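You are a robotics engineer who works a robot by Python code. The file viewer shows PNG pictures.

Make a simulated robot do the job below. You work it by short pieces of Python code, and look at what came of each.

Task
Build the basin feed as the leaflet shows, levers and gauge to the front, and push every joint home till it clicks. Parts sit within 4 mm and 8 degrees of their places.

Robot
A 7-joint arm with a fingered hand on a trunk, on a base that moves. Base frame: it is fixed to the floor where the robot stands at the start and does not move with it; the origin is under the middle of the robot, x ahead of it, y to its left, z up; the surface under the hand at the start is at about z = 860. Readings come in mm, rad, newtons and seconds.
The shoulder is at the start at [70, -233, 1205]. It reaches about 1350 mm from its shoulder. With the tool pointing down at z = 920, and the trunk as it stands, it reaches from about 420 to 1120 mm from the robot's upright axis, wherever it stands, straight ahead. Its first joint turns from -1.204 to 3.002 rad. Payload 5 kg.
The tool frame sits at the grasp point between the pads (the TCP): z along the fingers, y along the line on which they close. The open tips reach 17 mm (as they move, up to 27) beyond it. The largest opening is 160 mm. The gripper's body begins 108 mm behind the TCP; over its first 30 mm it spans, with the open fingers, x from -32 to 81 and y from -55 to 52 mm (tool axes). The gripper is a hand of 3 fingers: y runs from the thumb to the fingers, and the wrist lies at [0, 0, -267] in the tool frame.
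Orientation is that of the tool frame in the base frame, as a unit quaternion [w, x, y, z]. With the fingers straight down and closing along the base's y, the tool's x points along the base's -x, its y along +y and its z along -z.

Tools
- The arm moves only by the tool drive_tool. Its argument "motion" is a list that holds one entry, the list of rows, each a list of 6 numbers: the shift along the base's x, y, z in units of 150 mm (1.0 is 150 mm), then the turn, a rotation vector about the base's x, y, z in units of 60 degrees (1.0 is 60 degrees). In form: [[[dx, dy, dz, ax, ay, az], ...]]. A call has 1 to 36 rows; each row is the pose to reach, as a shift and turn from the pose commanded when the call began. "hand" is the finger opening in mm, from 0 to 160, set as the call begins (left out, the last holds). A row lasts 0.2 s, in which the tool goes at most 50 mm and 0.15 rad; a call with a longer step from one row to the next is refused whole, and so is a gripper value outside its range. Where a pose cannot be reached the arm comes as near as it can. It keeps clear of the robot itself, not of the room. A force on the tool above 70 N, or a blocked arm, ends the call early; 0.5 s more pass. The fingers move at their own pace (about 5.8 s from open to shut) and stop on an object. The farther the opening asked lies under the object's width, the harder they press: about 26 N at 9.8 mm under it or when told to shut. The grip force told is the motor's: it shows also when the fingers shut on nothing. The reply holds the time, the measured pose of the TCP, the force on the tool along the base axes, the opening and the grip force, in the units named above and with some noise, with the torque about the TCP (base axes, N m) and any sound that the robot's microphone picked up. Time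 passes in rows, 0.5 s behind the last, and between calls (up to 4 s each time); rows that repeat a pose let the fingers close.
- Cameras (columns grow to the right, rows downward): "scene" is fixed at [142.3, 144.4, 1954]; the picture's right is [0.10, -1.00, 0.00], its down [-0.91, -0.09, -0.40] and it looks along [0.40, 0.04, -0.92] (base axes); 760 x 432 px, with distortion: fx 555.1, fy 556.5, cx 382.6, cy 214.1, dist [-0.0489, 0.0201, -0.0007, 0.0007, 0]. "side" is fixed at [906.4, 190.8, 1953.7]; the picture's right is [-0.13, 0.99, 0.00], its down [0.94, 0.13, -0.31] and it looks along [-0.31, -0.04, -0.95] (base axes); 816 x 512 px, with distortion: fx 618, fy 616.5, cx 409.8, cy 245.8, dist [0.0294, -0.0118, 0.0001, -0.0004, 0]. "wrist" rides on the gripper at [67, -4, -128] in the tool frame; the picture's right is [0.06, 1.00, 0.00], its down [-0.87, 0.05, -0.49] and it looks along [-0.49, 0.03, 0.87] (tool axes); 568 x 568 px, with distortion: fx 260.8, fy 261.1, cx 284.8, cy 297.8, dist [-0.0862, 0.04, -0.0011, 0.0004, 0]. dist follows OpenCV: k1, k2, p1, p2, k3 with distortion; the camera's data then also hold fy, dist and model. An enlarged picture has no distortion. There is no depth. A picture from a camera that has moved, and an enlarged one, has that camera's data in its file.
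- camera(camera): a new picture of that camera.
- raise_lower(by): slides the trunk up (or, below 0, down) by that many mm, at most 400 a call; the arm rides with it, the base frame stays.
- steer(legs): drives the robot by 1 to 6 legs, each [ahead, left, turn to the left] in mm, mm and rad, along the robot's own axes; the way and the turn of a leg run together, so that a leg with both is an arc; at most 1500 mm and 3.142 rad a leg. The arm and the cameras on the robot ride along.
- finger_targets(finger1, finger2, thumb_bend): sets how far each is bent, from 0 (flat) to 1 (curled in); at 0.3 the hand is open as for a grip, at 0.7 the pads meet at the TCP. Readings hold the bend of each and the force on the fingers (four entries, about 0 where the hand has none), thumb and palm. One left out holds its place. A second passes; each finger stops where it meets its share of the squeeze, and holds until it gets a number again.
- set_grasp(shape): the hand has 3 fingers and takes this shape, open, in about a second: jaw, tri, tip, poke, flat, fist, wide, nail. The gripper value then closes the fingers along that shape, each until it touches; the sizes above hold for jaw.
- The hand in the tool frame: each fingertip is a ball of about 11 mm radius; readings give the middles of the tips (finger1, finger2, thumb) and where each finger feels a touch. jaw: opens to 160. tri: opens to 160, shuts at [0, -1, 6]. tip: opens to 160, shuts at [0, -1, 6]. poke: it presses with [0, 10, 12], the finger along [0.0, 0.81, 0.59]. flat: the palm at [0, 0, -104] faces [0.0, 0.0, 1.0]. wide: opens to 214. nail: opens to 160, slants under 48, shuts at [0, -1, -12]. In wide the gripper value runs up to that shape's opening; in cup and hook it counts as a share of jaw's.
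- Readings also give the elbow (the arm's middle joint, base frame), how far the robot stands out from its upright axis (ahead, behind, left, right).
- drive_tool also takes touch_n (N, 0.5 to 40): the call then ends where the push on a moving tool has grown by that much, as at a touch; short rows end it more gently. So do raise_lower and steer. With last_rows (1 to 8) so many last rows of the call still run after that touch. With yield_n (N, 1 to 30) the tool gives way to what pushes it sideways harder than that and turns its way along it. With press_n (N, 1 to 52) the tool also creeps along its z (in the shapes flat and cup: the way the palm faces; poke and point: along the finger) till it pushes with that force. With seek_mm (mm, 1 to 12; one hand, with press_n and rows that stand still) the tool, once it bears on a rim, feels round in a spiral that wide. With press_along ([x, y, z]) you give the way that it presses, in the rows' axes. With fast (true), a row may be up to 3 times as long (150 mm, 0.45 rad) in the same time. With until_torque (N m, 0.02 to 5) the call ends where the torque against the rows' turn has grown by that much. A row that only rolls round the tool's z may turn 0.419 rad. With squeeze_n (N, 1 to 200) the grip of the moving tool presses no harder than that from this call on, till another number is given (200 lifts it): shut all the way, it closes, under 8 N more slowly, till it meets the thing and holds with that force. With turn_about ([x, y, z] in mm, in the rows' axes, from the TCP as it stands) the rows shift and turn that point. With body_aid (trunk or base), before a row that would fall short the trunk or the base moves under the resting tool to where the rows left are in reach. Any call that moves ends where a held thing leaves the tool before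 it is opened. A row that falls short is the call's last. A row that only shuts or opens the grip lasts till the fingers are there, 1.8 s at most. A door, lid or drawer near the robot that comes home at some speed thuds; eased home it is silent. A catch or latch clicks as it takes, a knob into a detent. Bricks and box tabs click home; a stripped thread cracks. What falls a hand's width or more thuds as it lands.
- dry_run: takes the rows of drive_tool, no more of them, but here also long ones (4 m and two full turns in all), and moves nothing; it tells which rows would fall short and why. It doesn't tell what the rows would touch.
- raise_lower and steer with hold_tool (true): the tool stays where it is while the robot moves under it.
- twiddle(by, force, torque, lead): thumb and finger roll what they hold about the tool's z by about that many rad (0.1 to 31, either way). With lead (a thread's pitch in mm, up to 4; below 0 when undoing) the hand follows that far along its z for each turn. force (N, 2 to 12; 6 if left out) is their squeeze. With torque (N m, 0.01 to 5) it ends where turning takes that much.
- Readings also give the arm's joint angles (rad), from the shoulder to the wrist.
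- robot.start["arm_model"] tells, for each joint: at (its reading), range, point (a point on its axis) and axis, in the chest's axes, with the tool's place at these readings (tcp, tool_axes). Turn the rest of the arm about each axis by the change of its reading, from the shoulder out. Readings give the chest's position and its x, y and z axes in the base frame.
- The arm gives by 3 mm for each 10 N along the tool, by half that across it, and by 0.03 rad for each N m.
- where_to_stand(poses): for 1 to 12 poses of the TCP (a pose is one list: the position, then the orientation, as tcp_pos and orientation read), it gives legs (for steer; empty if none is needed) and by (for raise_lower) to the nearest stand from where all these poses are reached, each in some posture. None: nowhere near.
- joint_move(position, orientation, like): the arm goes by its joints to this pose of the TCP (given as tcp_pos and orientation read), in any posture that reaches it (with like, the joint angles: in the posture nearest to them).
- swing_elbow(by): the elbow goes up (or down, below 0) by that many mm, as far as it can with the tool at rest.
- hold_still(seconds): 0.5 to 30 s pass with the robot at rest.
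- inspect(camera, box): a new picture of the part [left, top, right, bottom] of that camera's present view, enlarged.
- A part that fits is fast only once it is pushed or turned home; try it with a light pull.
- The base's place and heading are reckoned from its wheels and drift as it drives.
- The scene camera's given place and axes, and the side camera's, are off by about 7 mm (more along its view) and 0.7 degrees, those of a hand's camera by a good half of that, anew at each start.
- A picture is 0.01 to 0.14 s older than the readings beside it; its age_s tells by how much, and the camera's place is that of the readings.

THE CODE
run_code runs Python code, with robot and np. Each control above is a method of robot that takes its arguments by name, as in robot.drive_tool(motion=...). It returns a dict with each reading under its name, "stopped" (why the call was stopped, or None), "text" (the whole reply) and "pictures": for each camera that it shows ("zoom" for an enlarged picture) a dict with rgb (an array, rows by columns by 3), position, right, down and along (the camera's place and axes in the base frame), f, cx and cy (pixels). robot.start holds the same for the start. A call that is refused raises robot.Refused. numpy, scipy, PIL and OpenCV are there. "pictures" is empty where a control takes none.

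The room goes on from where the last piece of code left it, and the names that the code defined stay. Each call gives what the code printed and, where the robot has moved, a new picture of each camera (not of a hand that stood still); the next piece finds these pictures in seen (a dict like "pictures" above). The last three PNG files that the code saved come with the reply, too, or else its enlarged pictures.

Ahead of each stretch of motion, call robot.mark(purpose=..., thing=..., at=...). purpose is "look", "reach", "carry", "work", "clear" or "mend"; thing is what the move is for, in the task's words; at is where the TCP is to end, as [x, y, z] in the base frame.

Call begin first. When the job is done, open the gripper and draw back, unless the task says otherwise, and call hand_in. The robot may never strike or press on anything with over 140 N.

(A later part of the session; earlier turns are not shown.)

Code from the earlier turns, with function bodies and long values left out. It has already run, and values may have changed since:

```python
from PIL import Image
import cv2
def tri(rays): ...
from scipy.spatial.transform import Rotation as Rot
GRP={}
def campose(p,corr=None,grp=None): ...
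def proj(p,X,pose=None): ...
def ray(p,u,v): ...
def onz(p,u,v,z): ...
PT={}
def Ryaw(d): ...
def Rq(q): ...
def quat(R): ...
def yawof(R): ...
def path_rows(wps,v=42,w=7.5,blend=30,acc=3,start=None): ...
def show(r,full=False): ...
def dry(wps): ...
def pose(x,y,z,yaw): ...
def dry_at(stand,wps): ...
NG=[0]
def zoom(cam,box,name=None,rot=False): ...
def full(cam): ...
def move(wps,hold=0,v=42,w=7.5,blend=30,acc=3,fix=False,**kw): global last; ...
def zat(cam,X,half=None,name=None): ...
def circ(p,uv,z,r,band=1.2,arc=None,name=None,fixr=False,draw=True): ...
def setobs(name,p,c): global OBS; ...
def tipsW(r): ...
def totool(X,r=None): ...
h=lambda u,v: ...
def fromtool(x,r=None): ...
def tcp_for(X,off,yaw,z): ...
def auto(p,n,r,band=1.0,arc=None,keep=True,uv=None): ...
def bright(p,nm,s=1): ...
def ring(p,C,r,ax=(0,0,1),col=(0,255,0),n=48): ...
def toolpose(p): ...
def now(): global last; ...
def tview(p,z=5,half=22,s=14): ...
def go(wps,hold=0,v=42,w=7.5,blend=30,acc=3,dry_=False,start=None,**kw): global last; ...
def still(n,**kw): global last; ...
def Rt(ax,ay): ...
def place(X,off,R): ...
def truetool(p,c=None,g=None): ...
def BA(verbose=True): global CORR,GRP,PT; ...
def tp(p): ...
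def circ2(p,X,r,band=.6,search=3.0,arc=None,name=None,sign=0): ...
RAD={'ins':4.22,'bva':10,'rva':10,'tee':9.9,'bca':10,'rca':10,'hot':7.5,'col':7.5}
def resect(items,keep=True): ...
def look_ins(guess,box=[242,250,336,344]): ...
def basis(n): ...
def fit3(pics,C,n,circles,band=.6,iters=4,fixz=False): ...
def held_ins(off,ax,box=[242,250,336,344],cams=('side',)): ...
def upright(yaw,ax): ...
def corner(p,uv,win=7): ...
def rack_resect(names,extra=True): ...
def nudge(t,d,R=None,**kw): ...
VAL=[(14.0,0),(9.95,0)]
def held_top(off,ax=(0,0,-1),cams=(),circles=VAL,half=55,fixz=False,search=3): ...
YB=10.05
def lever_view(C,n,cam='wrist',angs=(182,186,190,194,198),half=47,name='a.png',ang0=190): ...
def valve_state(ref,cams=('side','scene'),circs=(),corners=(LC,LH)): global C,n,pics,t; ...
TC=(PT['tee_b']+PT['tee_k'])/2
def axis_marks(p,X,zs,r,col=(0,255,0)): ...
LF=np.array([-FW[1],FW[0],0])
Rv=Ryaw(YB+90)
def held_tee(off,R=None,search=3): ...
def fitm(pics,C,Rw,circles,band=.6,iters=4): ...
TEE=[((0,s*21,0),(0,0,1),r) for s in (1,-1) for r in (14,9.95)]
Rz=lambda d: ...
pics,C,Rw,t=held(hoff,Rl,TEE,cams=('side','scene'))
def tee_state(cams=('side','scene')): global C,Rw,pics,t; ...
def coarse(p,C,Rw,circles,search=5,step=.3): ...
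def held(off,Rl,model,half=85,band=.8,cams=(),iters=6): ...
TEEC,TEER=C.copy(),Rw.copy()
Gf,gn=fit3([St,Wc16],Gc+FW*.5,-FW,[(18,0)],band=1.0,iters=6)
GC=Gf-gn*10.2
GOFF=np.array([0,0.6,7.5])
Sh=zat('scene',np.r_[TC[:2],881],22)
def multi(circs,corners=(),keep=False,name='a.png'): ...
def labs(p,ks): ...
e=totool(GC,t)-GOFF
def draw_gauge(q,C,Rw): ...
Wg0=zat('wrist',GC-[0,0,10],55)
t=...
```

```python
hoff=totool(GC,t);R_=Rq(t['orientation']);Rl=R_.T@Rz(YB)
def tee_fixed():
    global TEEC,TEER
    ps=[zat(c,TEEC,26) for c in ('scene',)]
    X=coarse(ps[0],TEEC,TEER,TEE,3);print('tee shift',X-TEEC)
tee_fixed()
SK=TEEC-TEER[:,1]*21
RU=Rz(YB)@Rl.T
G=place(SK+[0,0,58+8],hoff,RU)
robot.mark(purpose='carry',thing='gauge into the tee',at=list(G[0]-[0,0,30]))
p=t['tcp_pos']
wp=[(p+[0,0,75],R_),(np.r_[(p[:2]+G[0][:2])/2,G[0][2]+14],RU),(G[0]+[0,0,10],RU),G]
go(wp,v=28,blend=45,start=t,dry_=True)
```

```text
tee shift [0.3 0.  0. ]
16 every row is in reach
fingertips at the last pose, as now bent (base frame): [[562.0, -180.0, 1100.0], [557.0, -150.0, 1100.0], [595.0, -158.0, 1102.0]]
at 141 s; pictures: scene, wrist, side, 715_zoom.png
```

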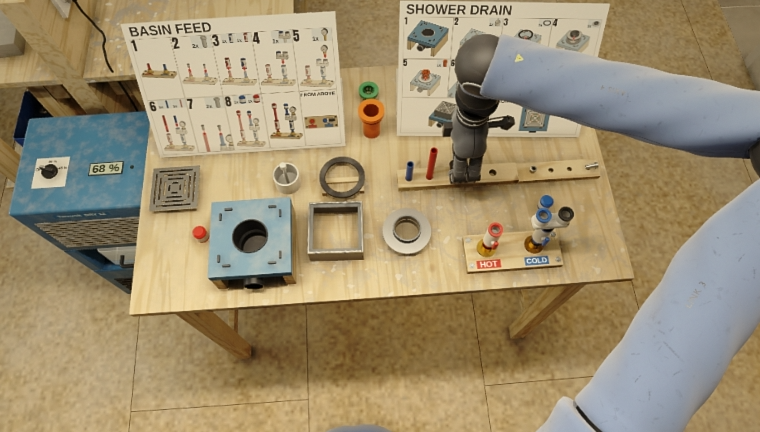

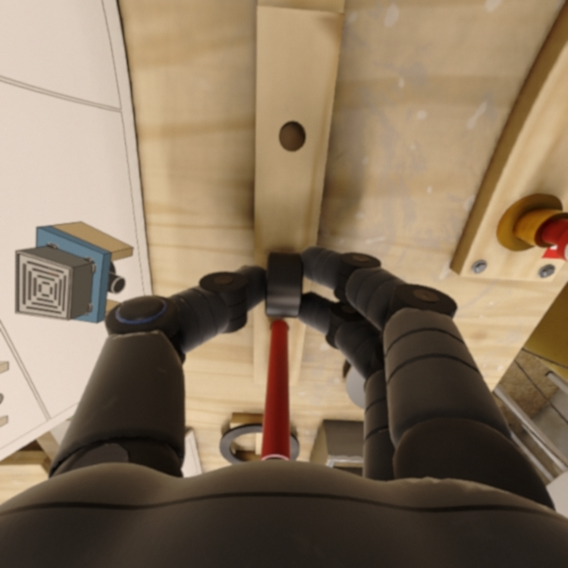

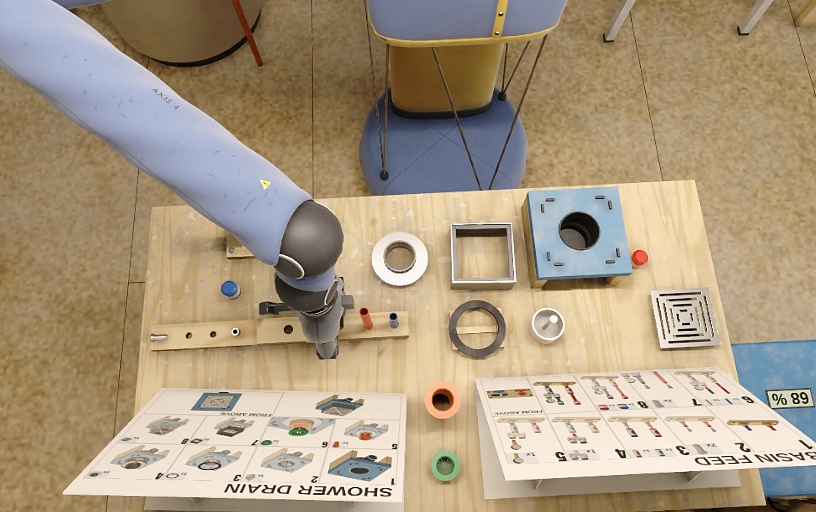

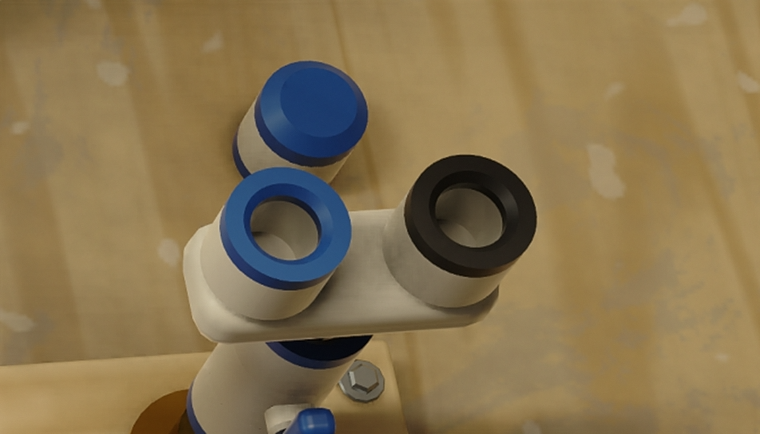

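```python
go(wp,v=28,blend=45,start=t)
def gauge_state():
    global t,pics,C,Rw
    t=multi(['bcap','ins1','holeT'],[['Lc_fr','Lc_nr']])
    C=fromtool(hoff,t);Rw=Rq(t['orientation'])@Rl
    pics=[zat('wrist',C-[0,0,20],55),zat('side',C-[0,0,35],26),zat('scene',C-[0,0,35],26)]
    for q,nm in zip(pics,'abc'):
        draw_gauge(q,C,Rw);ring(q,SK,14,col=(255,0,0));bright(q,nm+'.png',2)
    print('tip-socket',C-Rw[:,2]*58-SK,'centre',C-SK)
gauge_state()
```

```text
16 rows; aim [ 578.47 -161.   1107.24]
t 144.8 tcp [578.2, -160.7, 1106.3] yaw 99.82 tilt [-1.05 -4.35] F [-0.1, -0.1, -0.7] T [0.02, -0.01, -0.01] w 14.9 g 25.6 stop None
    finger forces: [12.2, 12.3, 0.0, 0.0, 24.4, 0.0] | fingertips: [[15.3, 18.1, 6.3], [-15.2, 17.9, 5.6], [-0.3, -17.5, 4.0]] | touch: [[14.5, 10.3, 5.5], [-14.9, 10.1, 5.7], [0.3, -10.0, 5.6]] | joint angles: [2.766, 1.03, -2.475, 2.168, -1.459, 0.532, -0.663] | joints allow a turn about the tool's z of: [3.665, -2.269]
   now [ 579.36 -161.33 1106.52] yaw 99.91 [-1.1  -1.56]
   err [ 0.88 -0.33 -0.72] [-1.05 -1.36 -0.57]
bcap wrist C [ 674.33 -167.83  891.62] r 10.06 uv [282.39 288.2 ] mad 0.02
ins1 wrist C [ 749.57 -139.71  889.72] r 4.20 uv [281.81 284.97] mad 0.03
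holeT wrist C [734.09 -50.68 881.1 ] r 8.15 uv [281.3  285.15] mad 0.03
resect [ 0.5   0.06  0.56 -0.08  1.7   0.17] res [-0.11  0.21 -0.04  0.    0.33 -0.23] 
   true [ 578.54 -161.18 1106.06] yaw 99.95 [-2.65 -1.85]
resect [ 0.48  0.06  0.62 -0.13  1.61  0.35] res [-0.09  0.11 -0.05 -0.02  0.4  -0.21 -0.11  0.05  0.05  0.06] 
   true [ 578.56 -161.14 1106.01] yaw 99.93 [-2.66 -1.81]
tip-socket [ 0.07 -0.22  6.77] centre [ 0.08 -0.15 64.77]
at 145 s; pictures: scene, wrist, side, a.png, b.png, c.png
```

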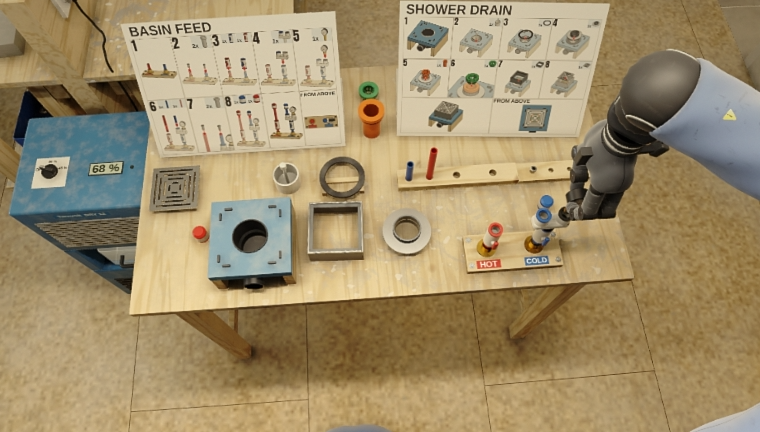

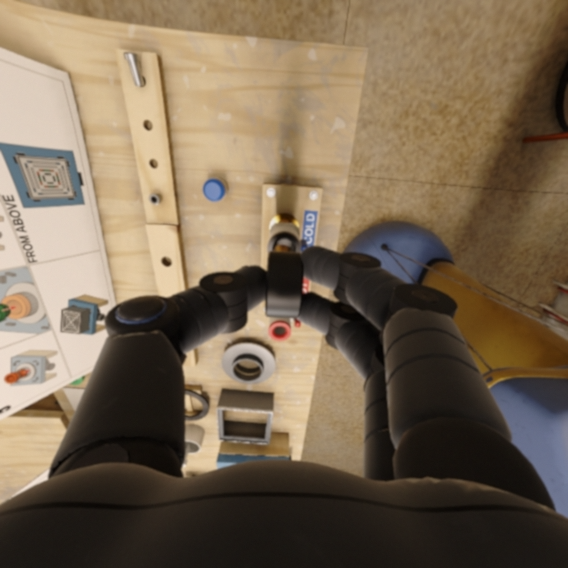

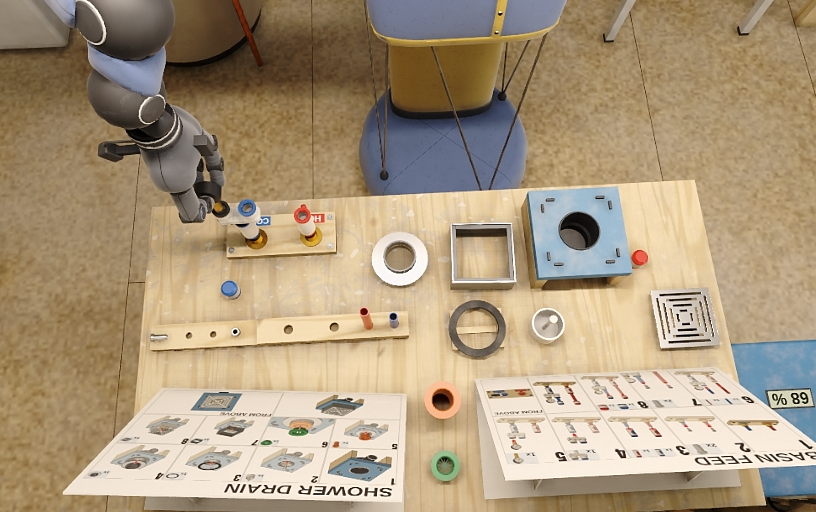

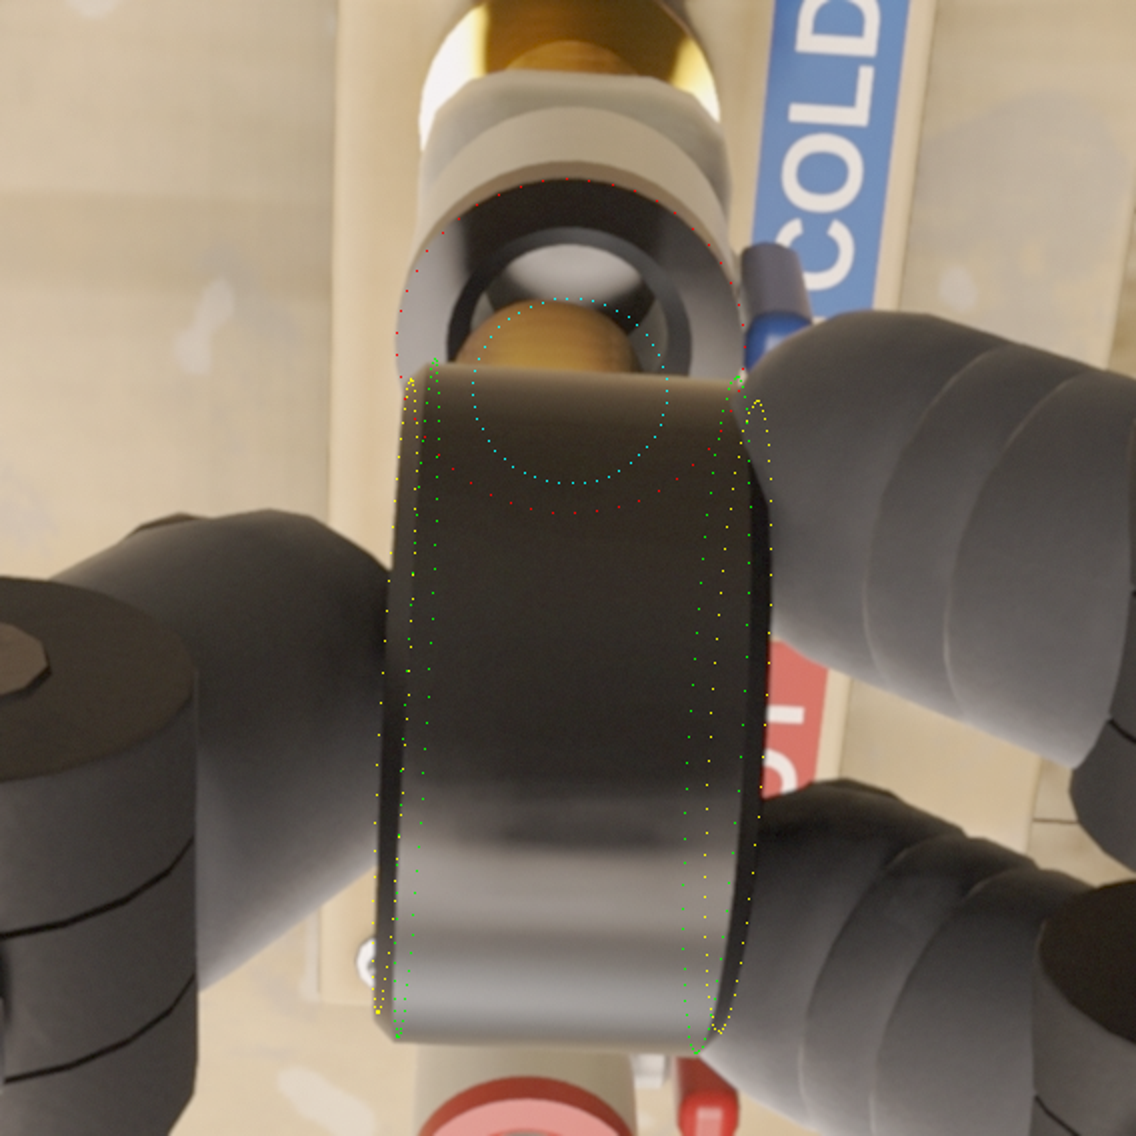

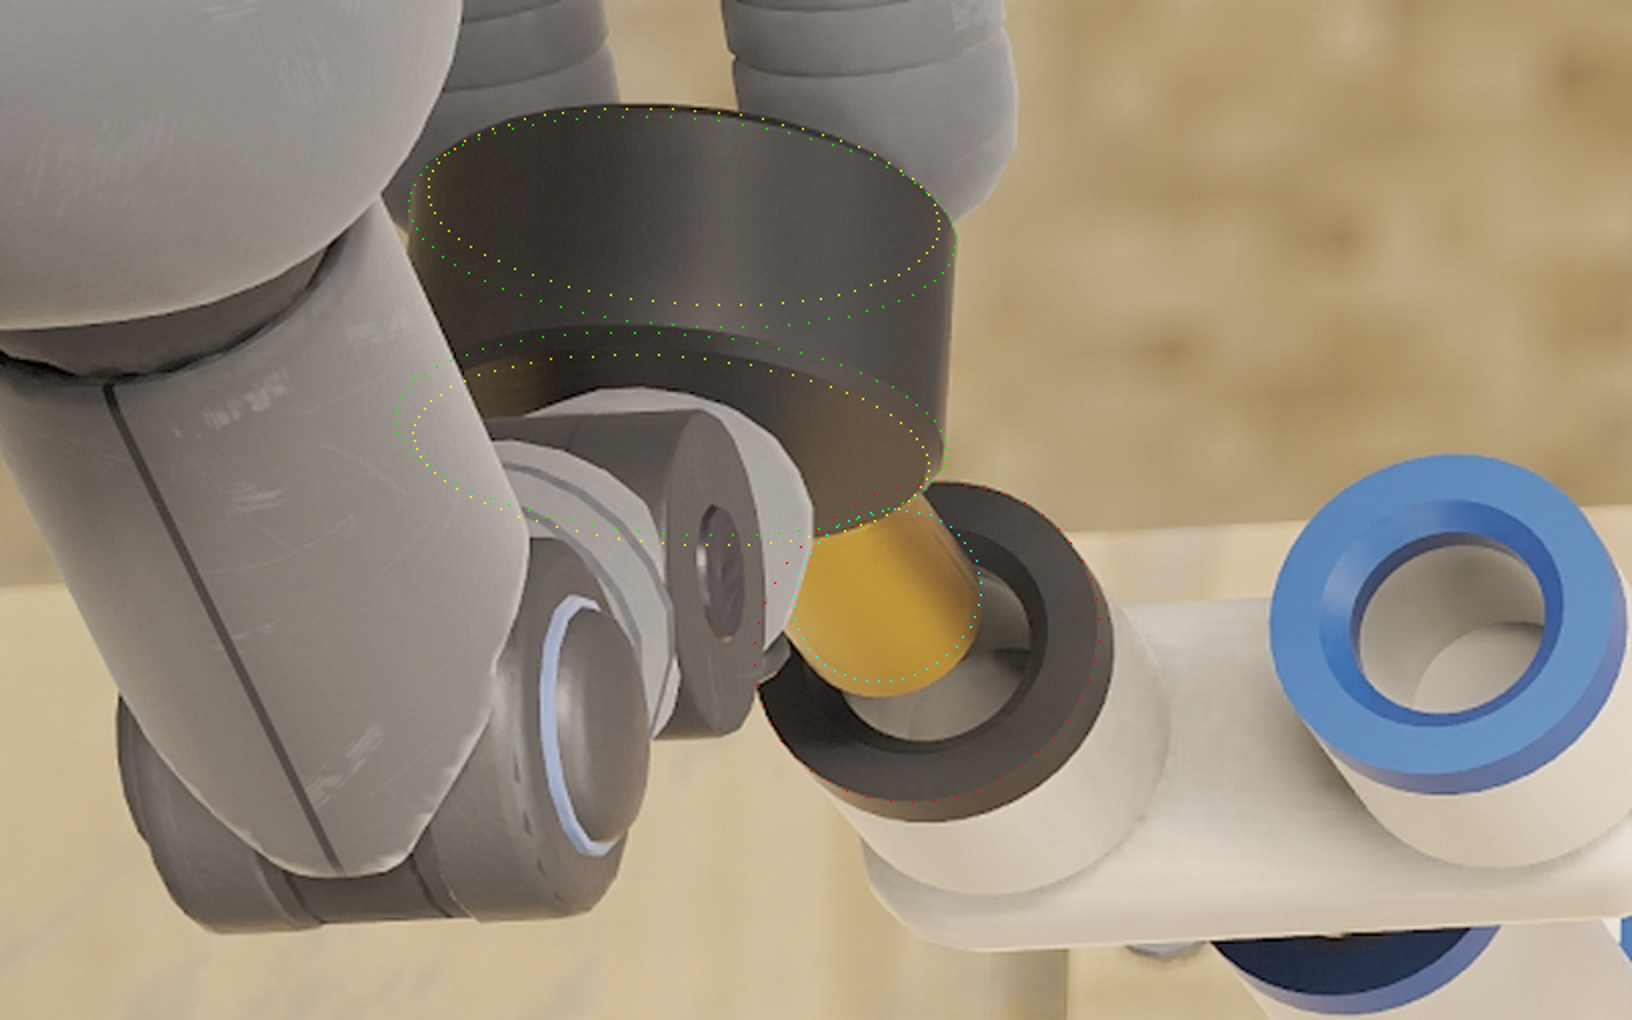

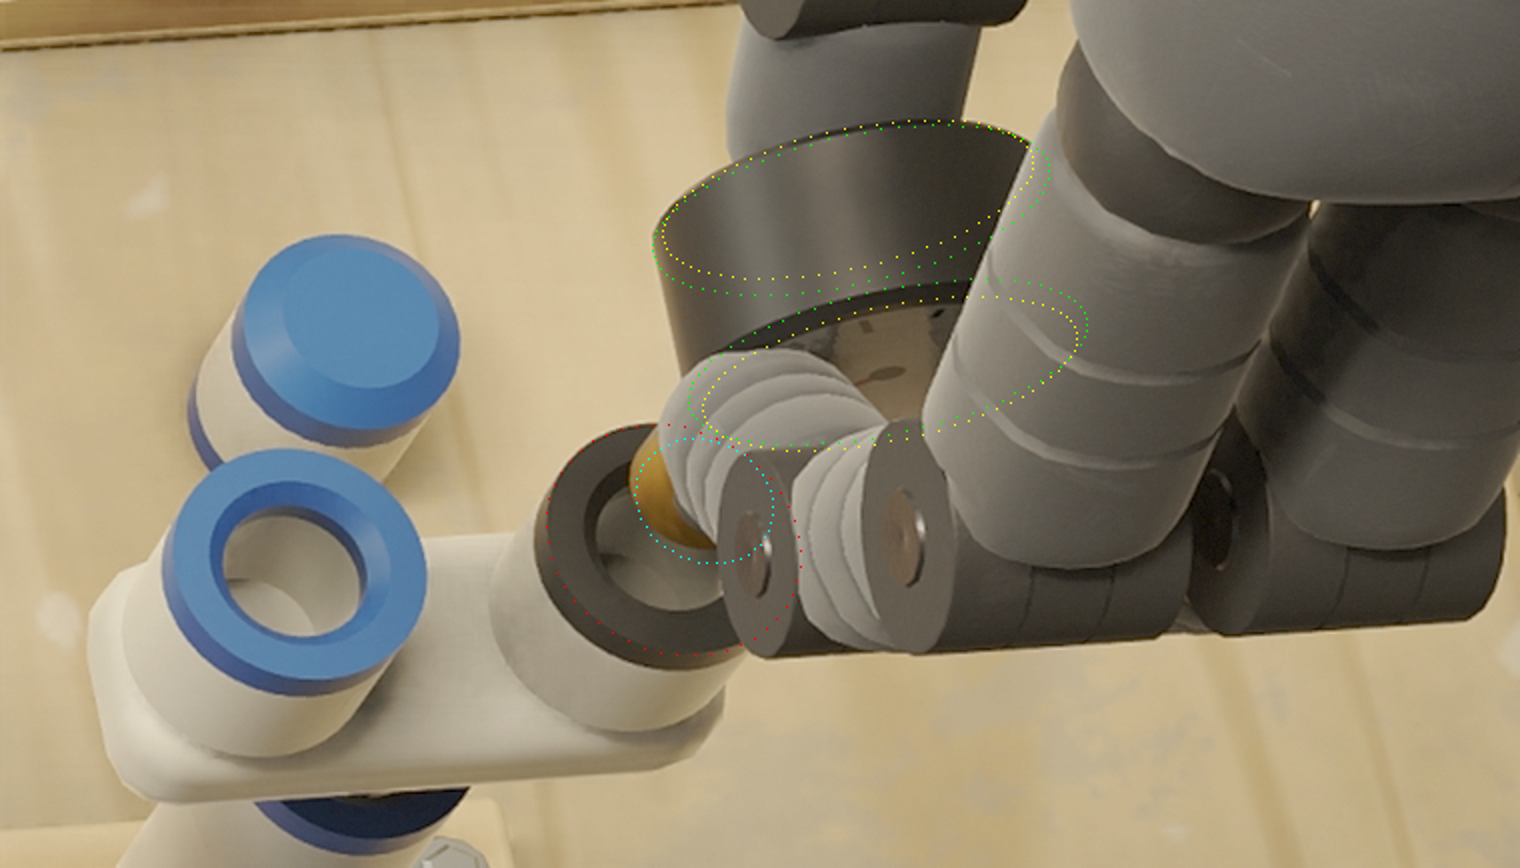

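```python
Rl=Rl@Rot.from_euler('y',-1.8,degrees=True).as_matrix();hoff=hoff+[0,.15,0]
RU=Rz(YB)@Rl.T;tip=hoff-Rl[:,2]*58
G1=place(SK+[.3,0,2.5],tip,RU);G2=place(SK+[.3,0,-12],tip,RU)
robot.mark(purpose='work',thing='gauge into the tee',at=list(G2[0]-[0,0,12]))
r=go([G1,G2],v=3.5,w=2,acc=2,blend=2,start=t,touch_n=8)
gauge_state()
e=C-Rw[:,2]*58-SK
if e[2]<-8:
    p=t['tcp_pos'];R_=Rq(t['orientation']);c=np.r_[-.4*(C-SK)[:2],0]
    r=go([(p+c-[0,0,2],R_),(p+c-[0,0,38+e[2]],R_)],v=2.5,acc=1,blend=1,start=t,touch_n=28)
    gauge_state()
for q,nm in zip(pics,'abc'): bright(q,nm+'.png',1)
```

```text
7 rows; aim [ 579.16 -160.93 1087.21]
t 146.5 tcp [577.1, -161.8, 1088.4] yaw 99.82 tilt [-25.36  -2.18] F [0.3, -0.1, -0.9] T [0.0, -0.05, 0.0] w 14.9 g 26.1 stop None
    finger forces: [12.2, 12.2, 0.0, 0.0, 24.8, 0.0] | fingertips: [[15.3, 18.1, 6.3], [-15.2, 17.9, 5.6], [-0.3, -17.5, 4.0]] | touch: [[15.5, 10.1, 6.4], [-15.3, 9.6, 5.7], [-0.2, -9.0, 5.6]] | joint angles: [2.731, 1.031, -2.477, 2.168, -1.449, 0.524, -0.66] | joints allow a turn about the tool's z of: [3.665, -2.269]
   now [ 579.37 -160.12 1088.05] yaw 99.92 [-26.65  -3.02]
   err [0.21 0.81 0.85] [ 2.96 -6.75 -0.42]
bcap wrist C [ 674.58 -167.01  891.62] r 10.04 uv [284.6  288.75] mad 0.02
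ins1 wrist C [ 749.64 -138.99  889.72] r 4.20 uv [278.84 289.21] mad 0.02
holeT wrist C [734.21 -50.11 881.1 ] r 8.15 uv [281.   289.48] mad 0.03
resect [ 1.03 -0.24 -0.    0.46  1.53  0.17] res [ 0.19 -0.11 -0.24 -0.02  0.27  0.07] 
   true [ 578.2  -160.68 1087.93] yaw 99.95 [-27.91  -3.8 ]
resect [ 1.1  -0.14 -0.22  0.51  1.63  0.3 ] res [-0.02 -0.05 -0.23  0.04  0.23 -0.07  0.07  0.01  0.18  0.03] 
   true [ 578.13 -160.72 1088.17] yaw 99.95 [-28.05  -3.89]
tip-socket [ -0.38   0.34 -11.04] centre [-0.69  0.22 46.96]
12 rows; aim [ 578.41 -160.81 1061.21]
t 149.5 tcp [580.8, -161.4, 1074.0] yaw 99.98 tilt [-25.35  -2.21] F [-0.9, -0.4, 4.3] T [-0.03, 0.05, 0.04] w 16.9 g 25.9 stop stopped in row 12: the force on the tool changed by as much as was asked; the commanded pose now lies on the row's line, as far along as the tool got
    finger forces: [12.3, 13.3, 0.1, 0.0, 25.4, 0.0] | fingertips: [[15.3, 18.1, 6.3], [-15.2, 17.9, 5.6], [-0.3, -17.5, 4.0]] | touch: [[14.3, 9.6, 5.0], [-14.9, 10.3, 6.2], [0.3, -10.0, 3.8]] | joint angles: [2.712, 1.033, -2.485, 2.169, -1.429, 0.503, -0.654] | joints allow a turn about the tool's z of: [3.665, -2.269] | heard: snap | stopped in row 12: the force on the tool changed by as much as was asked; the commanded pose now lies on the row's line, as far along as the tool got
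   now [ 580.02 -160.63 1074.72] yaw 100.01 [-26.98  -3.69]
   err [ 1.61  0.18 13.51] [ 0.23 -1.07  1.14]
bcap wrist C [ 672.78 -168.16  891.62] r 10.06 uv [291.43 285.78] mad 0.01
ins1 wrist C [ 748.09 -140.01  889.72] r 4.21 uv [287.56 287.64] mad 0.02
holeT wrist C [732.54 -50.95 881.1 ] r 8.15 uv [289.75 288.1 ] mad 0.03
resect [-0.48  0.04  0.69  0.13  0.25 -0.29] res [-0.56  0.27  0.11  0.07  0.34 -0.41] 
   true [ 580.35 -160.18 1074.12] yaw 100.04 [-27.02  -3.84]
resect [-0.58  0.07  0.87 -0.06  0.02  0.44] res [-0.49 -0.14  0.04 -0.    0.62 -0.31 -0.33  0.23  0.14  0.21] 
   true [ 580.44 -160.02 1073.98] yaw 99.99 [-27.22  -3.69]
tip-socket [  1.98   1.06 -25.23] centre [ 1.62  0.93 32.77]
at 150 s; pictures: scene, wrist, side, a.png, b.png, c.png
```

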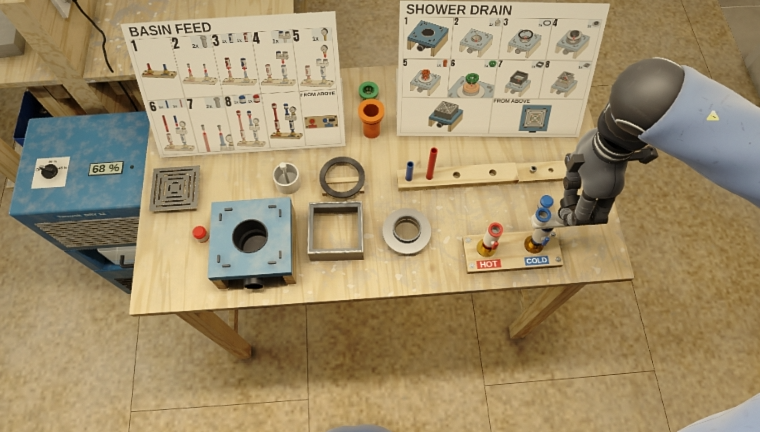

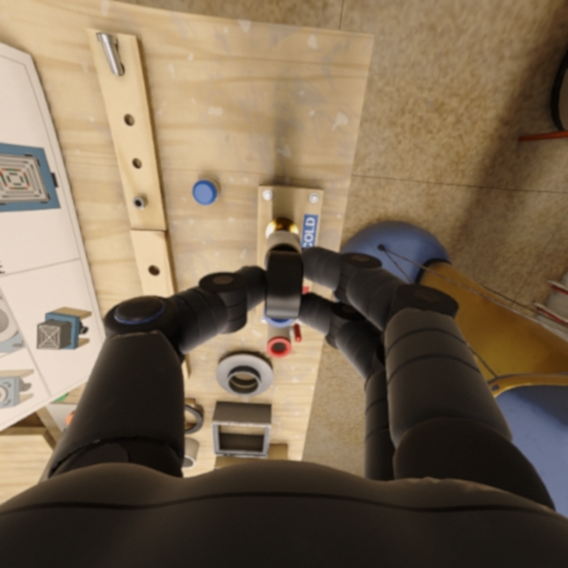

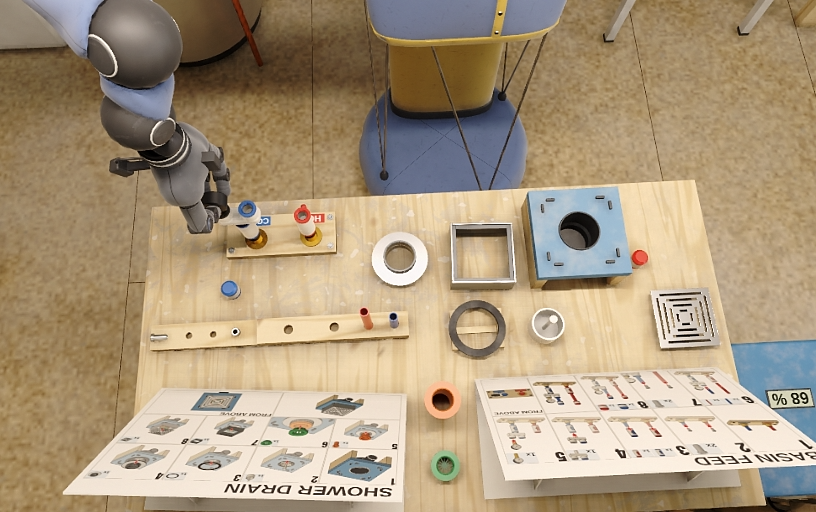

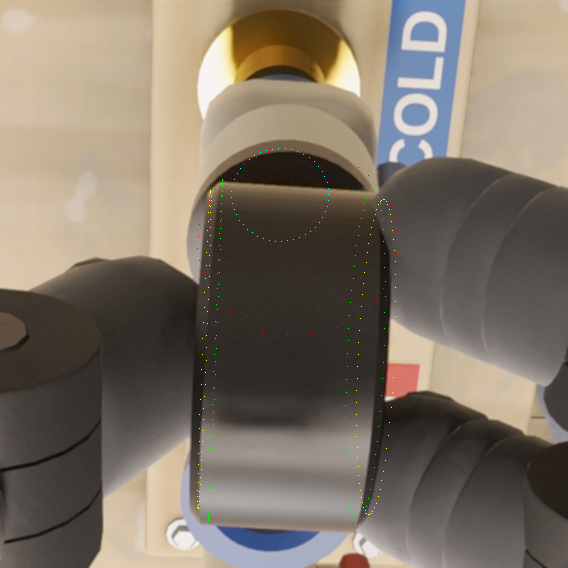

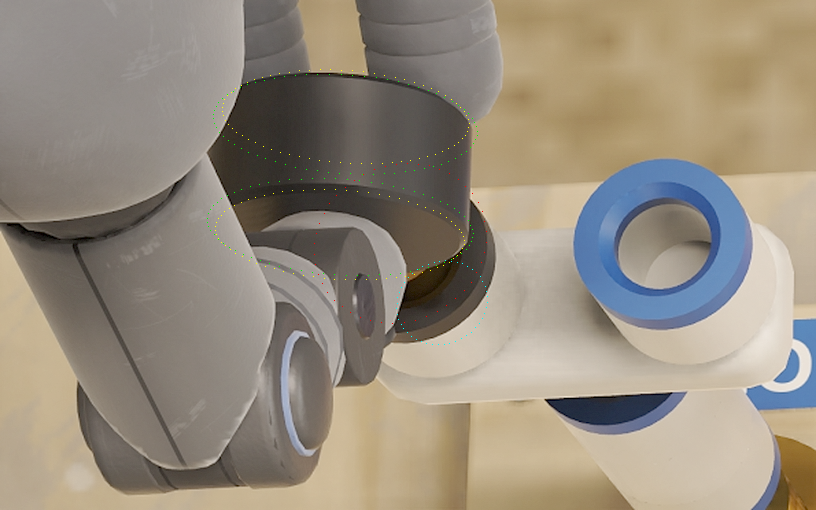

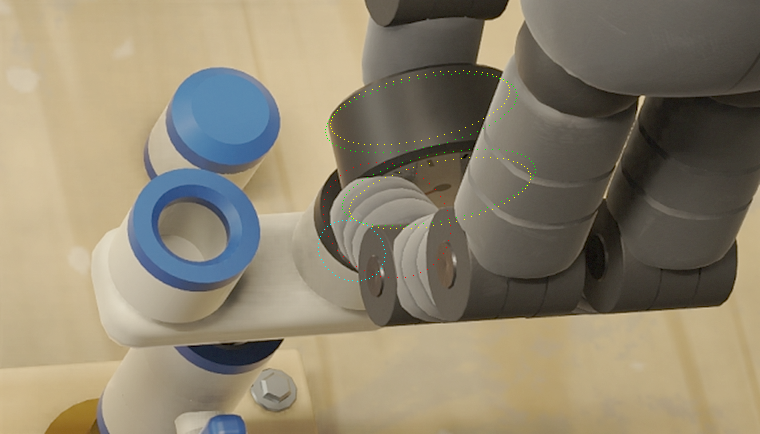

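```python
import inspect as _i
robot.mark(purpose='work',thing='gauge',at=(t['tcp_pos']+[-.8,-.3,5.5]).tolist())
nudge(t,[-.8,-.3,5.5],v=2.5,hold=1)
gauge_state()
print(t['tcp_pos'],SK,PT['cold']-21*LF)
```

```text
4 rows; aim [ 579.64 -160.32 1079.48]
t 150.4 tcp [577.5, -161.9, 1076.1] yaw 99.98 tilt [-25.35  -2.21] F [0.9, 0.4, -8.9] T [-0.01, -0.04, 0.0] w 16.4 g 26.2 stop None
    finger forces: [10.7, 12.1, 0.1, 0.1, 22.8, 0.0] | fingertips: [[15.3, 18.1, 6.3], [-15.2, 17.9, 5.6], [-0.3, -17.5, 4.0]] | touch: [[14.9, 9.9, 5.5], [-14.4, 9.9, 5.9], [-0.3, -10.3, 5.0]] | joint angles: [2.719, 1.04, -2.484, 2.176, -1.436, 0.504, -0.653] | joints allow a turn about the tool's z of: [3.665, -2.269]
   now [ 577.89 -161.49 1075.64] yaw 99.92 [-28.06  -3.6 ]
   err [-1.75 -1.18 -3.84] [ 0.06  0.84 -1.25]
bcap wrist C [ 673.45 -168.38  891.62] r 10.05 uv [288.67 286.06] mad 0.02
ins1 wrist C [ 748.64 -140.4   889.72] r 4.22 uv [281.12 282.06] mad 0.02
holeT wrist C [733.22 -51.38 881.1 ] r 8.15 uv [284.91 281.31] mad 0.04
resect [-0.04  0.31  0.59 -0.27  0.93 -0.71] res [-0.28  0.07 -0.08  0.23  0.44 -0.26] 
   true [ 577.64 -160.94 1075.31] yaw 99.98 [-28.57  -3.45]
resect [-0.07  0.2   0.79 -0.24  0.82 -1.09] res [-0.07  0.11 -0.09  0.18  0.39 -0.12 -0.18 -0.06 -0.   -0.08] 
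   true [ 577.68 -160.93 1075.07] yaw 100.00 [-28.3   -3.41]
tip-socket [ -0.85   0.17 -24.14] centre [-1.14  0.02 33.86]
[ 577.68 -160.93 1075.07] [ 577.7  -160.63 1033.38] [ 577.16 -160.65  934.76]
at 150 s; pictures: scene, wrist, side, a.png, b.png, c.png
```

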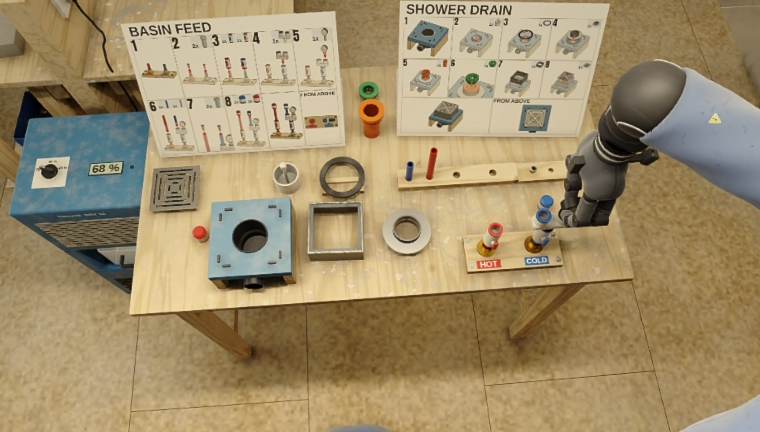

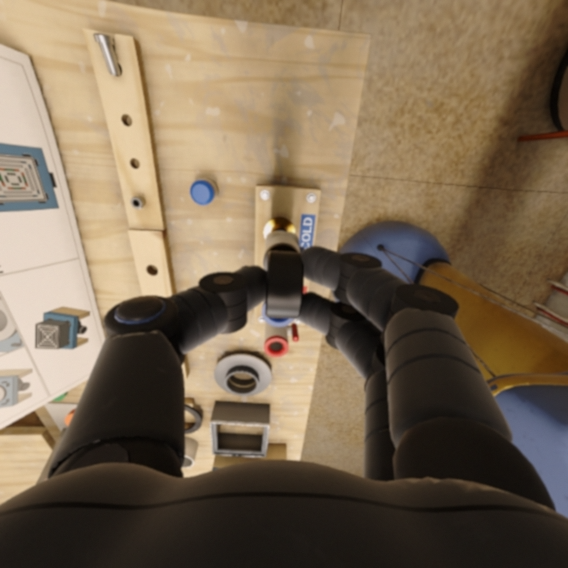

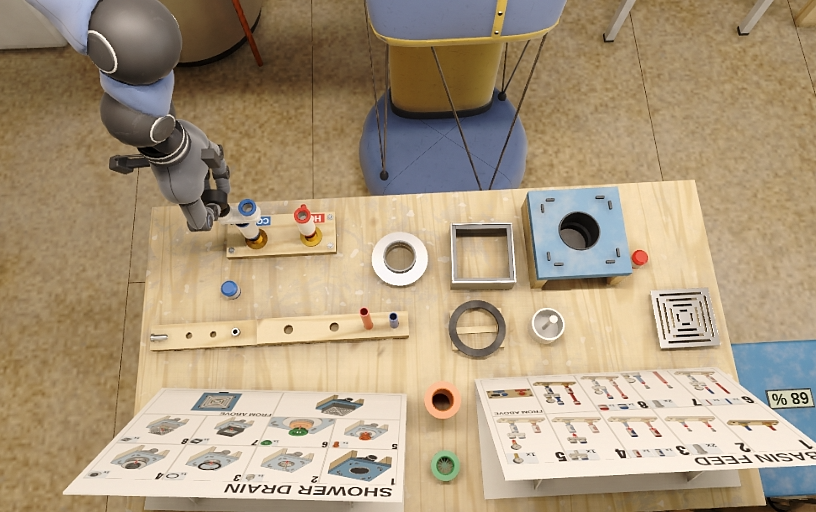

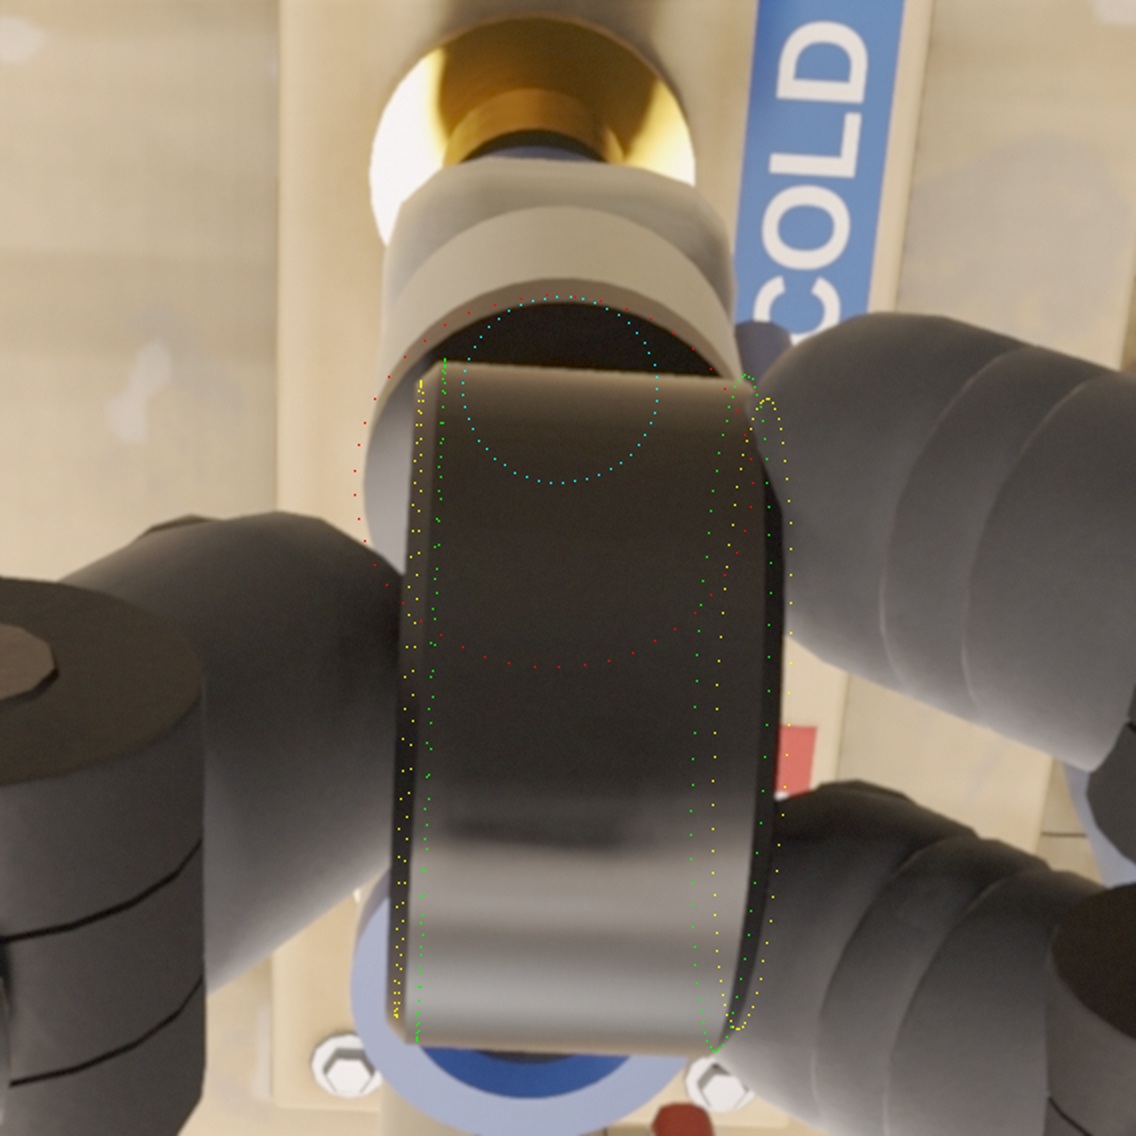

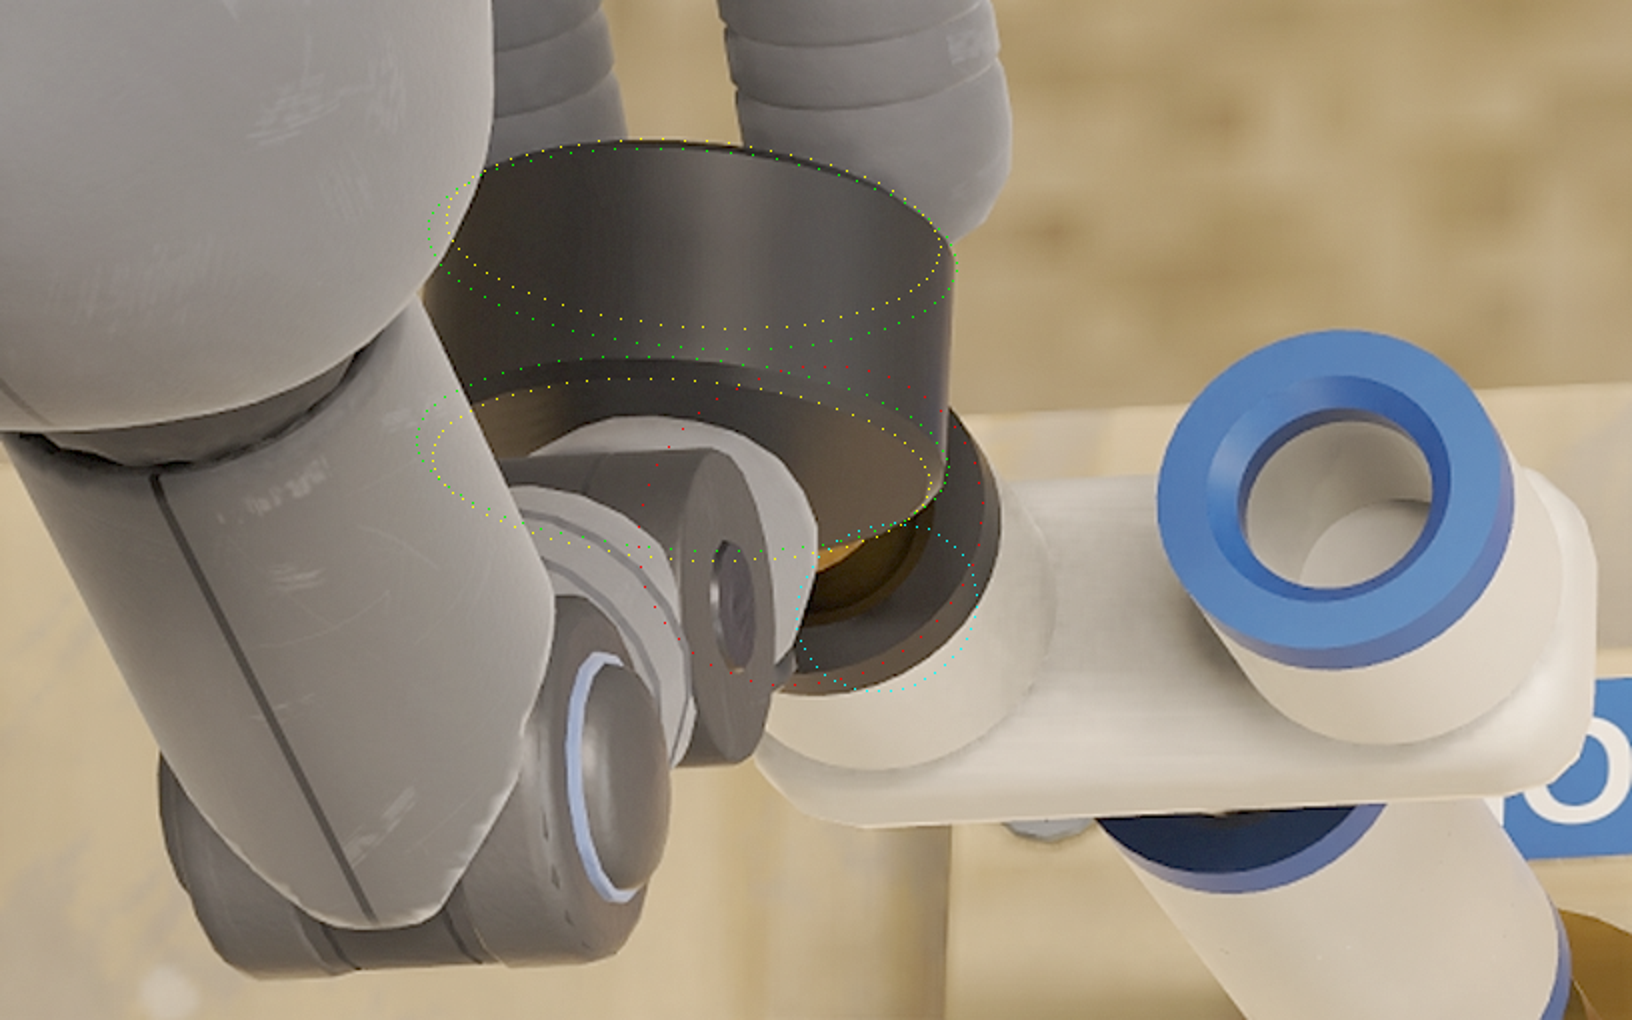

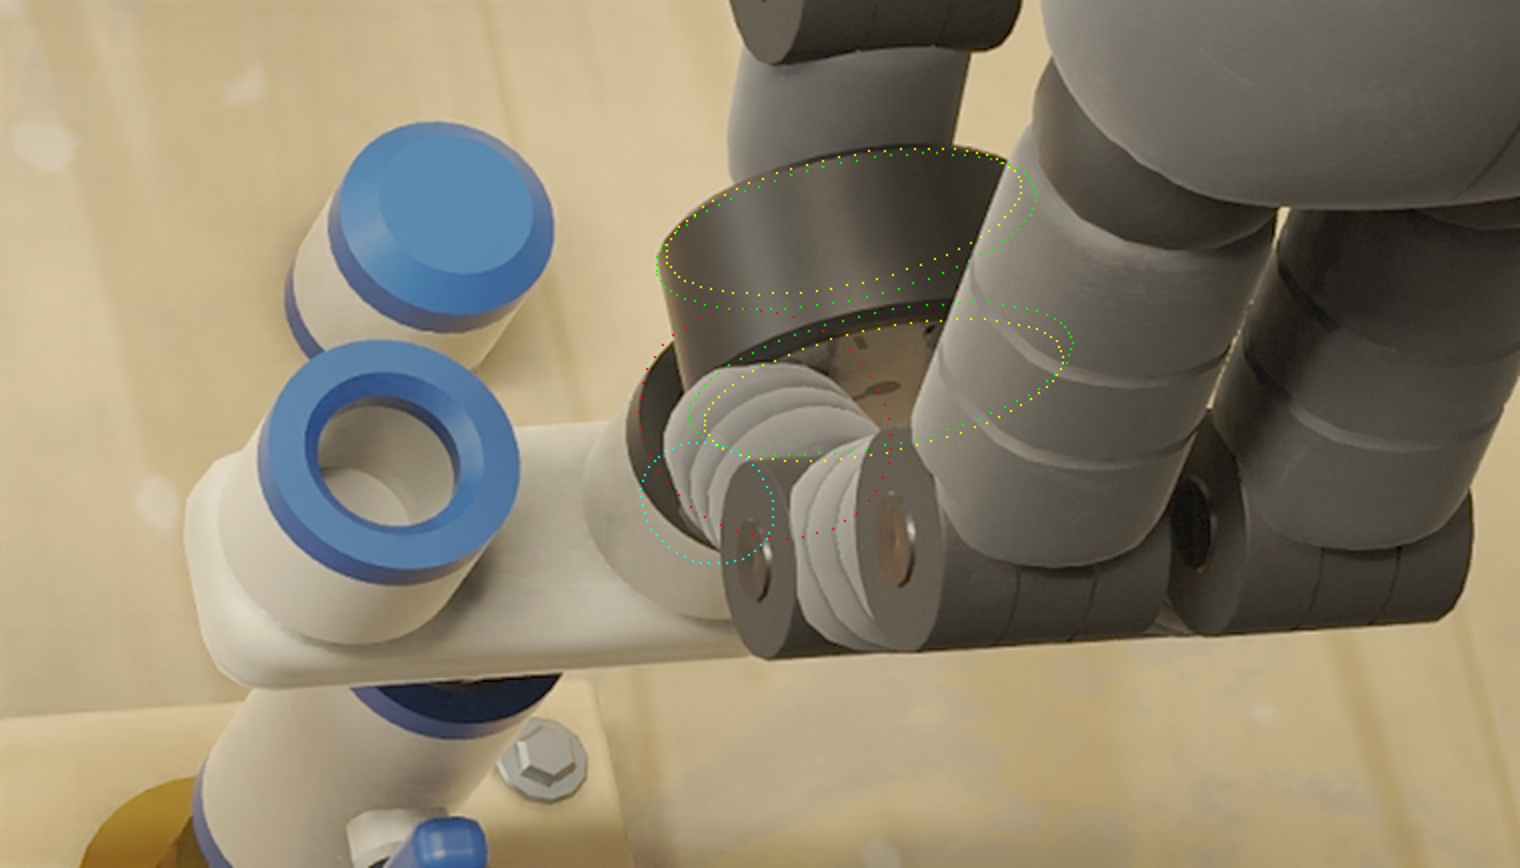

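```python
robot.mark(purpose='clear',thing='gauge',at=t['tcp_pos'].tolist())
still(1,hand=36)
r=robot.set_grasp(shape='nail');last=r;NG[0]+=1;show(r);now()
print(VAL,RAD)
ps=[zat(c,PT['rpipe']-[0,-20,50],40) for c in ('side','scene')]
for q,nm in zip(ps,'ab'):
    for k,L in (('rpipe',112.8),('bpipe',62.6)):
        ring(q,PT[k],7.5);ring(q,PT[k]-[0,0,L],7.5)
    bright(q,nm+'.png',1)
```

```text
t 152.5 tcp [576.4, -162.7, 1074.3] yaw 99.82 tilt [-25.36  -2.18] F [1.0, 0.4, 0.1] T [0.0, -0.01, 0.03] w 35.4 g 0.0 stop None
    mean force: [-0.03, 0.37, -0.66] | finger forces: [0.1, 0.0, 0.0, 0.0, 0.1, 0.0] | fingertips: [[14.8, 27.4, 5.4], [-14.5, 27.9, 7.6], [-1.0, -29.8, 3.8]] | joint angles: [2.717, 1.04, -2.484, 2.176, -1.436, 0.501, -0.653] | joints allow a turn about the tool's z of: [3.665, -2.269]
   now [ 577.4  -161.86 1073.44] yaw 100.00 [-26.45  -3.13]
t 153.4 tcp [576.4, -162.7, 1074.3] yaw 99.82 tilt [-25.36  -2.18] F [0.3, 0.1, 0.3] T [0.0, 0.01, 0.0] w 158.9 g 0.0 stop None
    finger forces: [0.0, 0.0, 0.0, 0.1, 0.0, 0.0] | fingertips: [[15.4, 90.2, 6.3], [-15.1, 88.9, 7.4], [0.4, -89.2, 5.7]] | joint angles: [2.717, 1.04, -2.484, 2.176, -1.436, 0.501, -0.653]
   now [ 577.39 -161.86 1073.45] yaw 100.00 [-26.55  -3.15]
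[(14.0, 0), (9.95, 0)] {'ins': 4.22, 'bva': 10, 'rva': 10, 'tee': 9.9, 'bca': 10, 'rca': 10, 'hot': 7.5, 'col': 7.5, 'rpi': 7.5, 'bpi': 7.5, 'hol': 8.2}
at 153 s; pictures: scene, wrist, side, a.png, b.png
```

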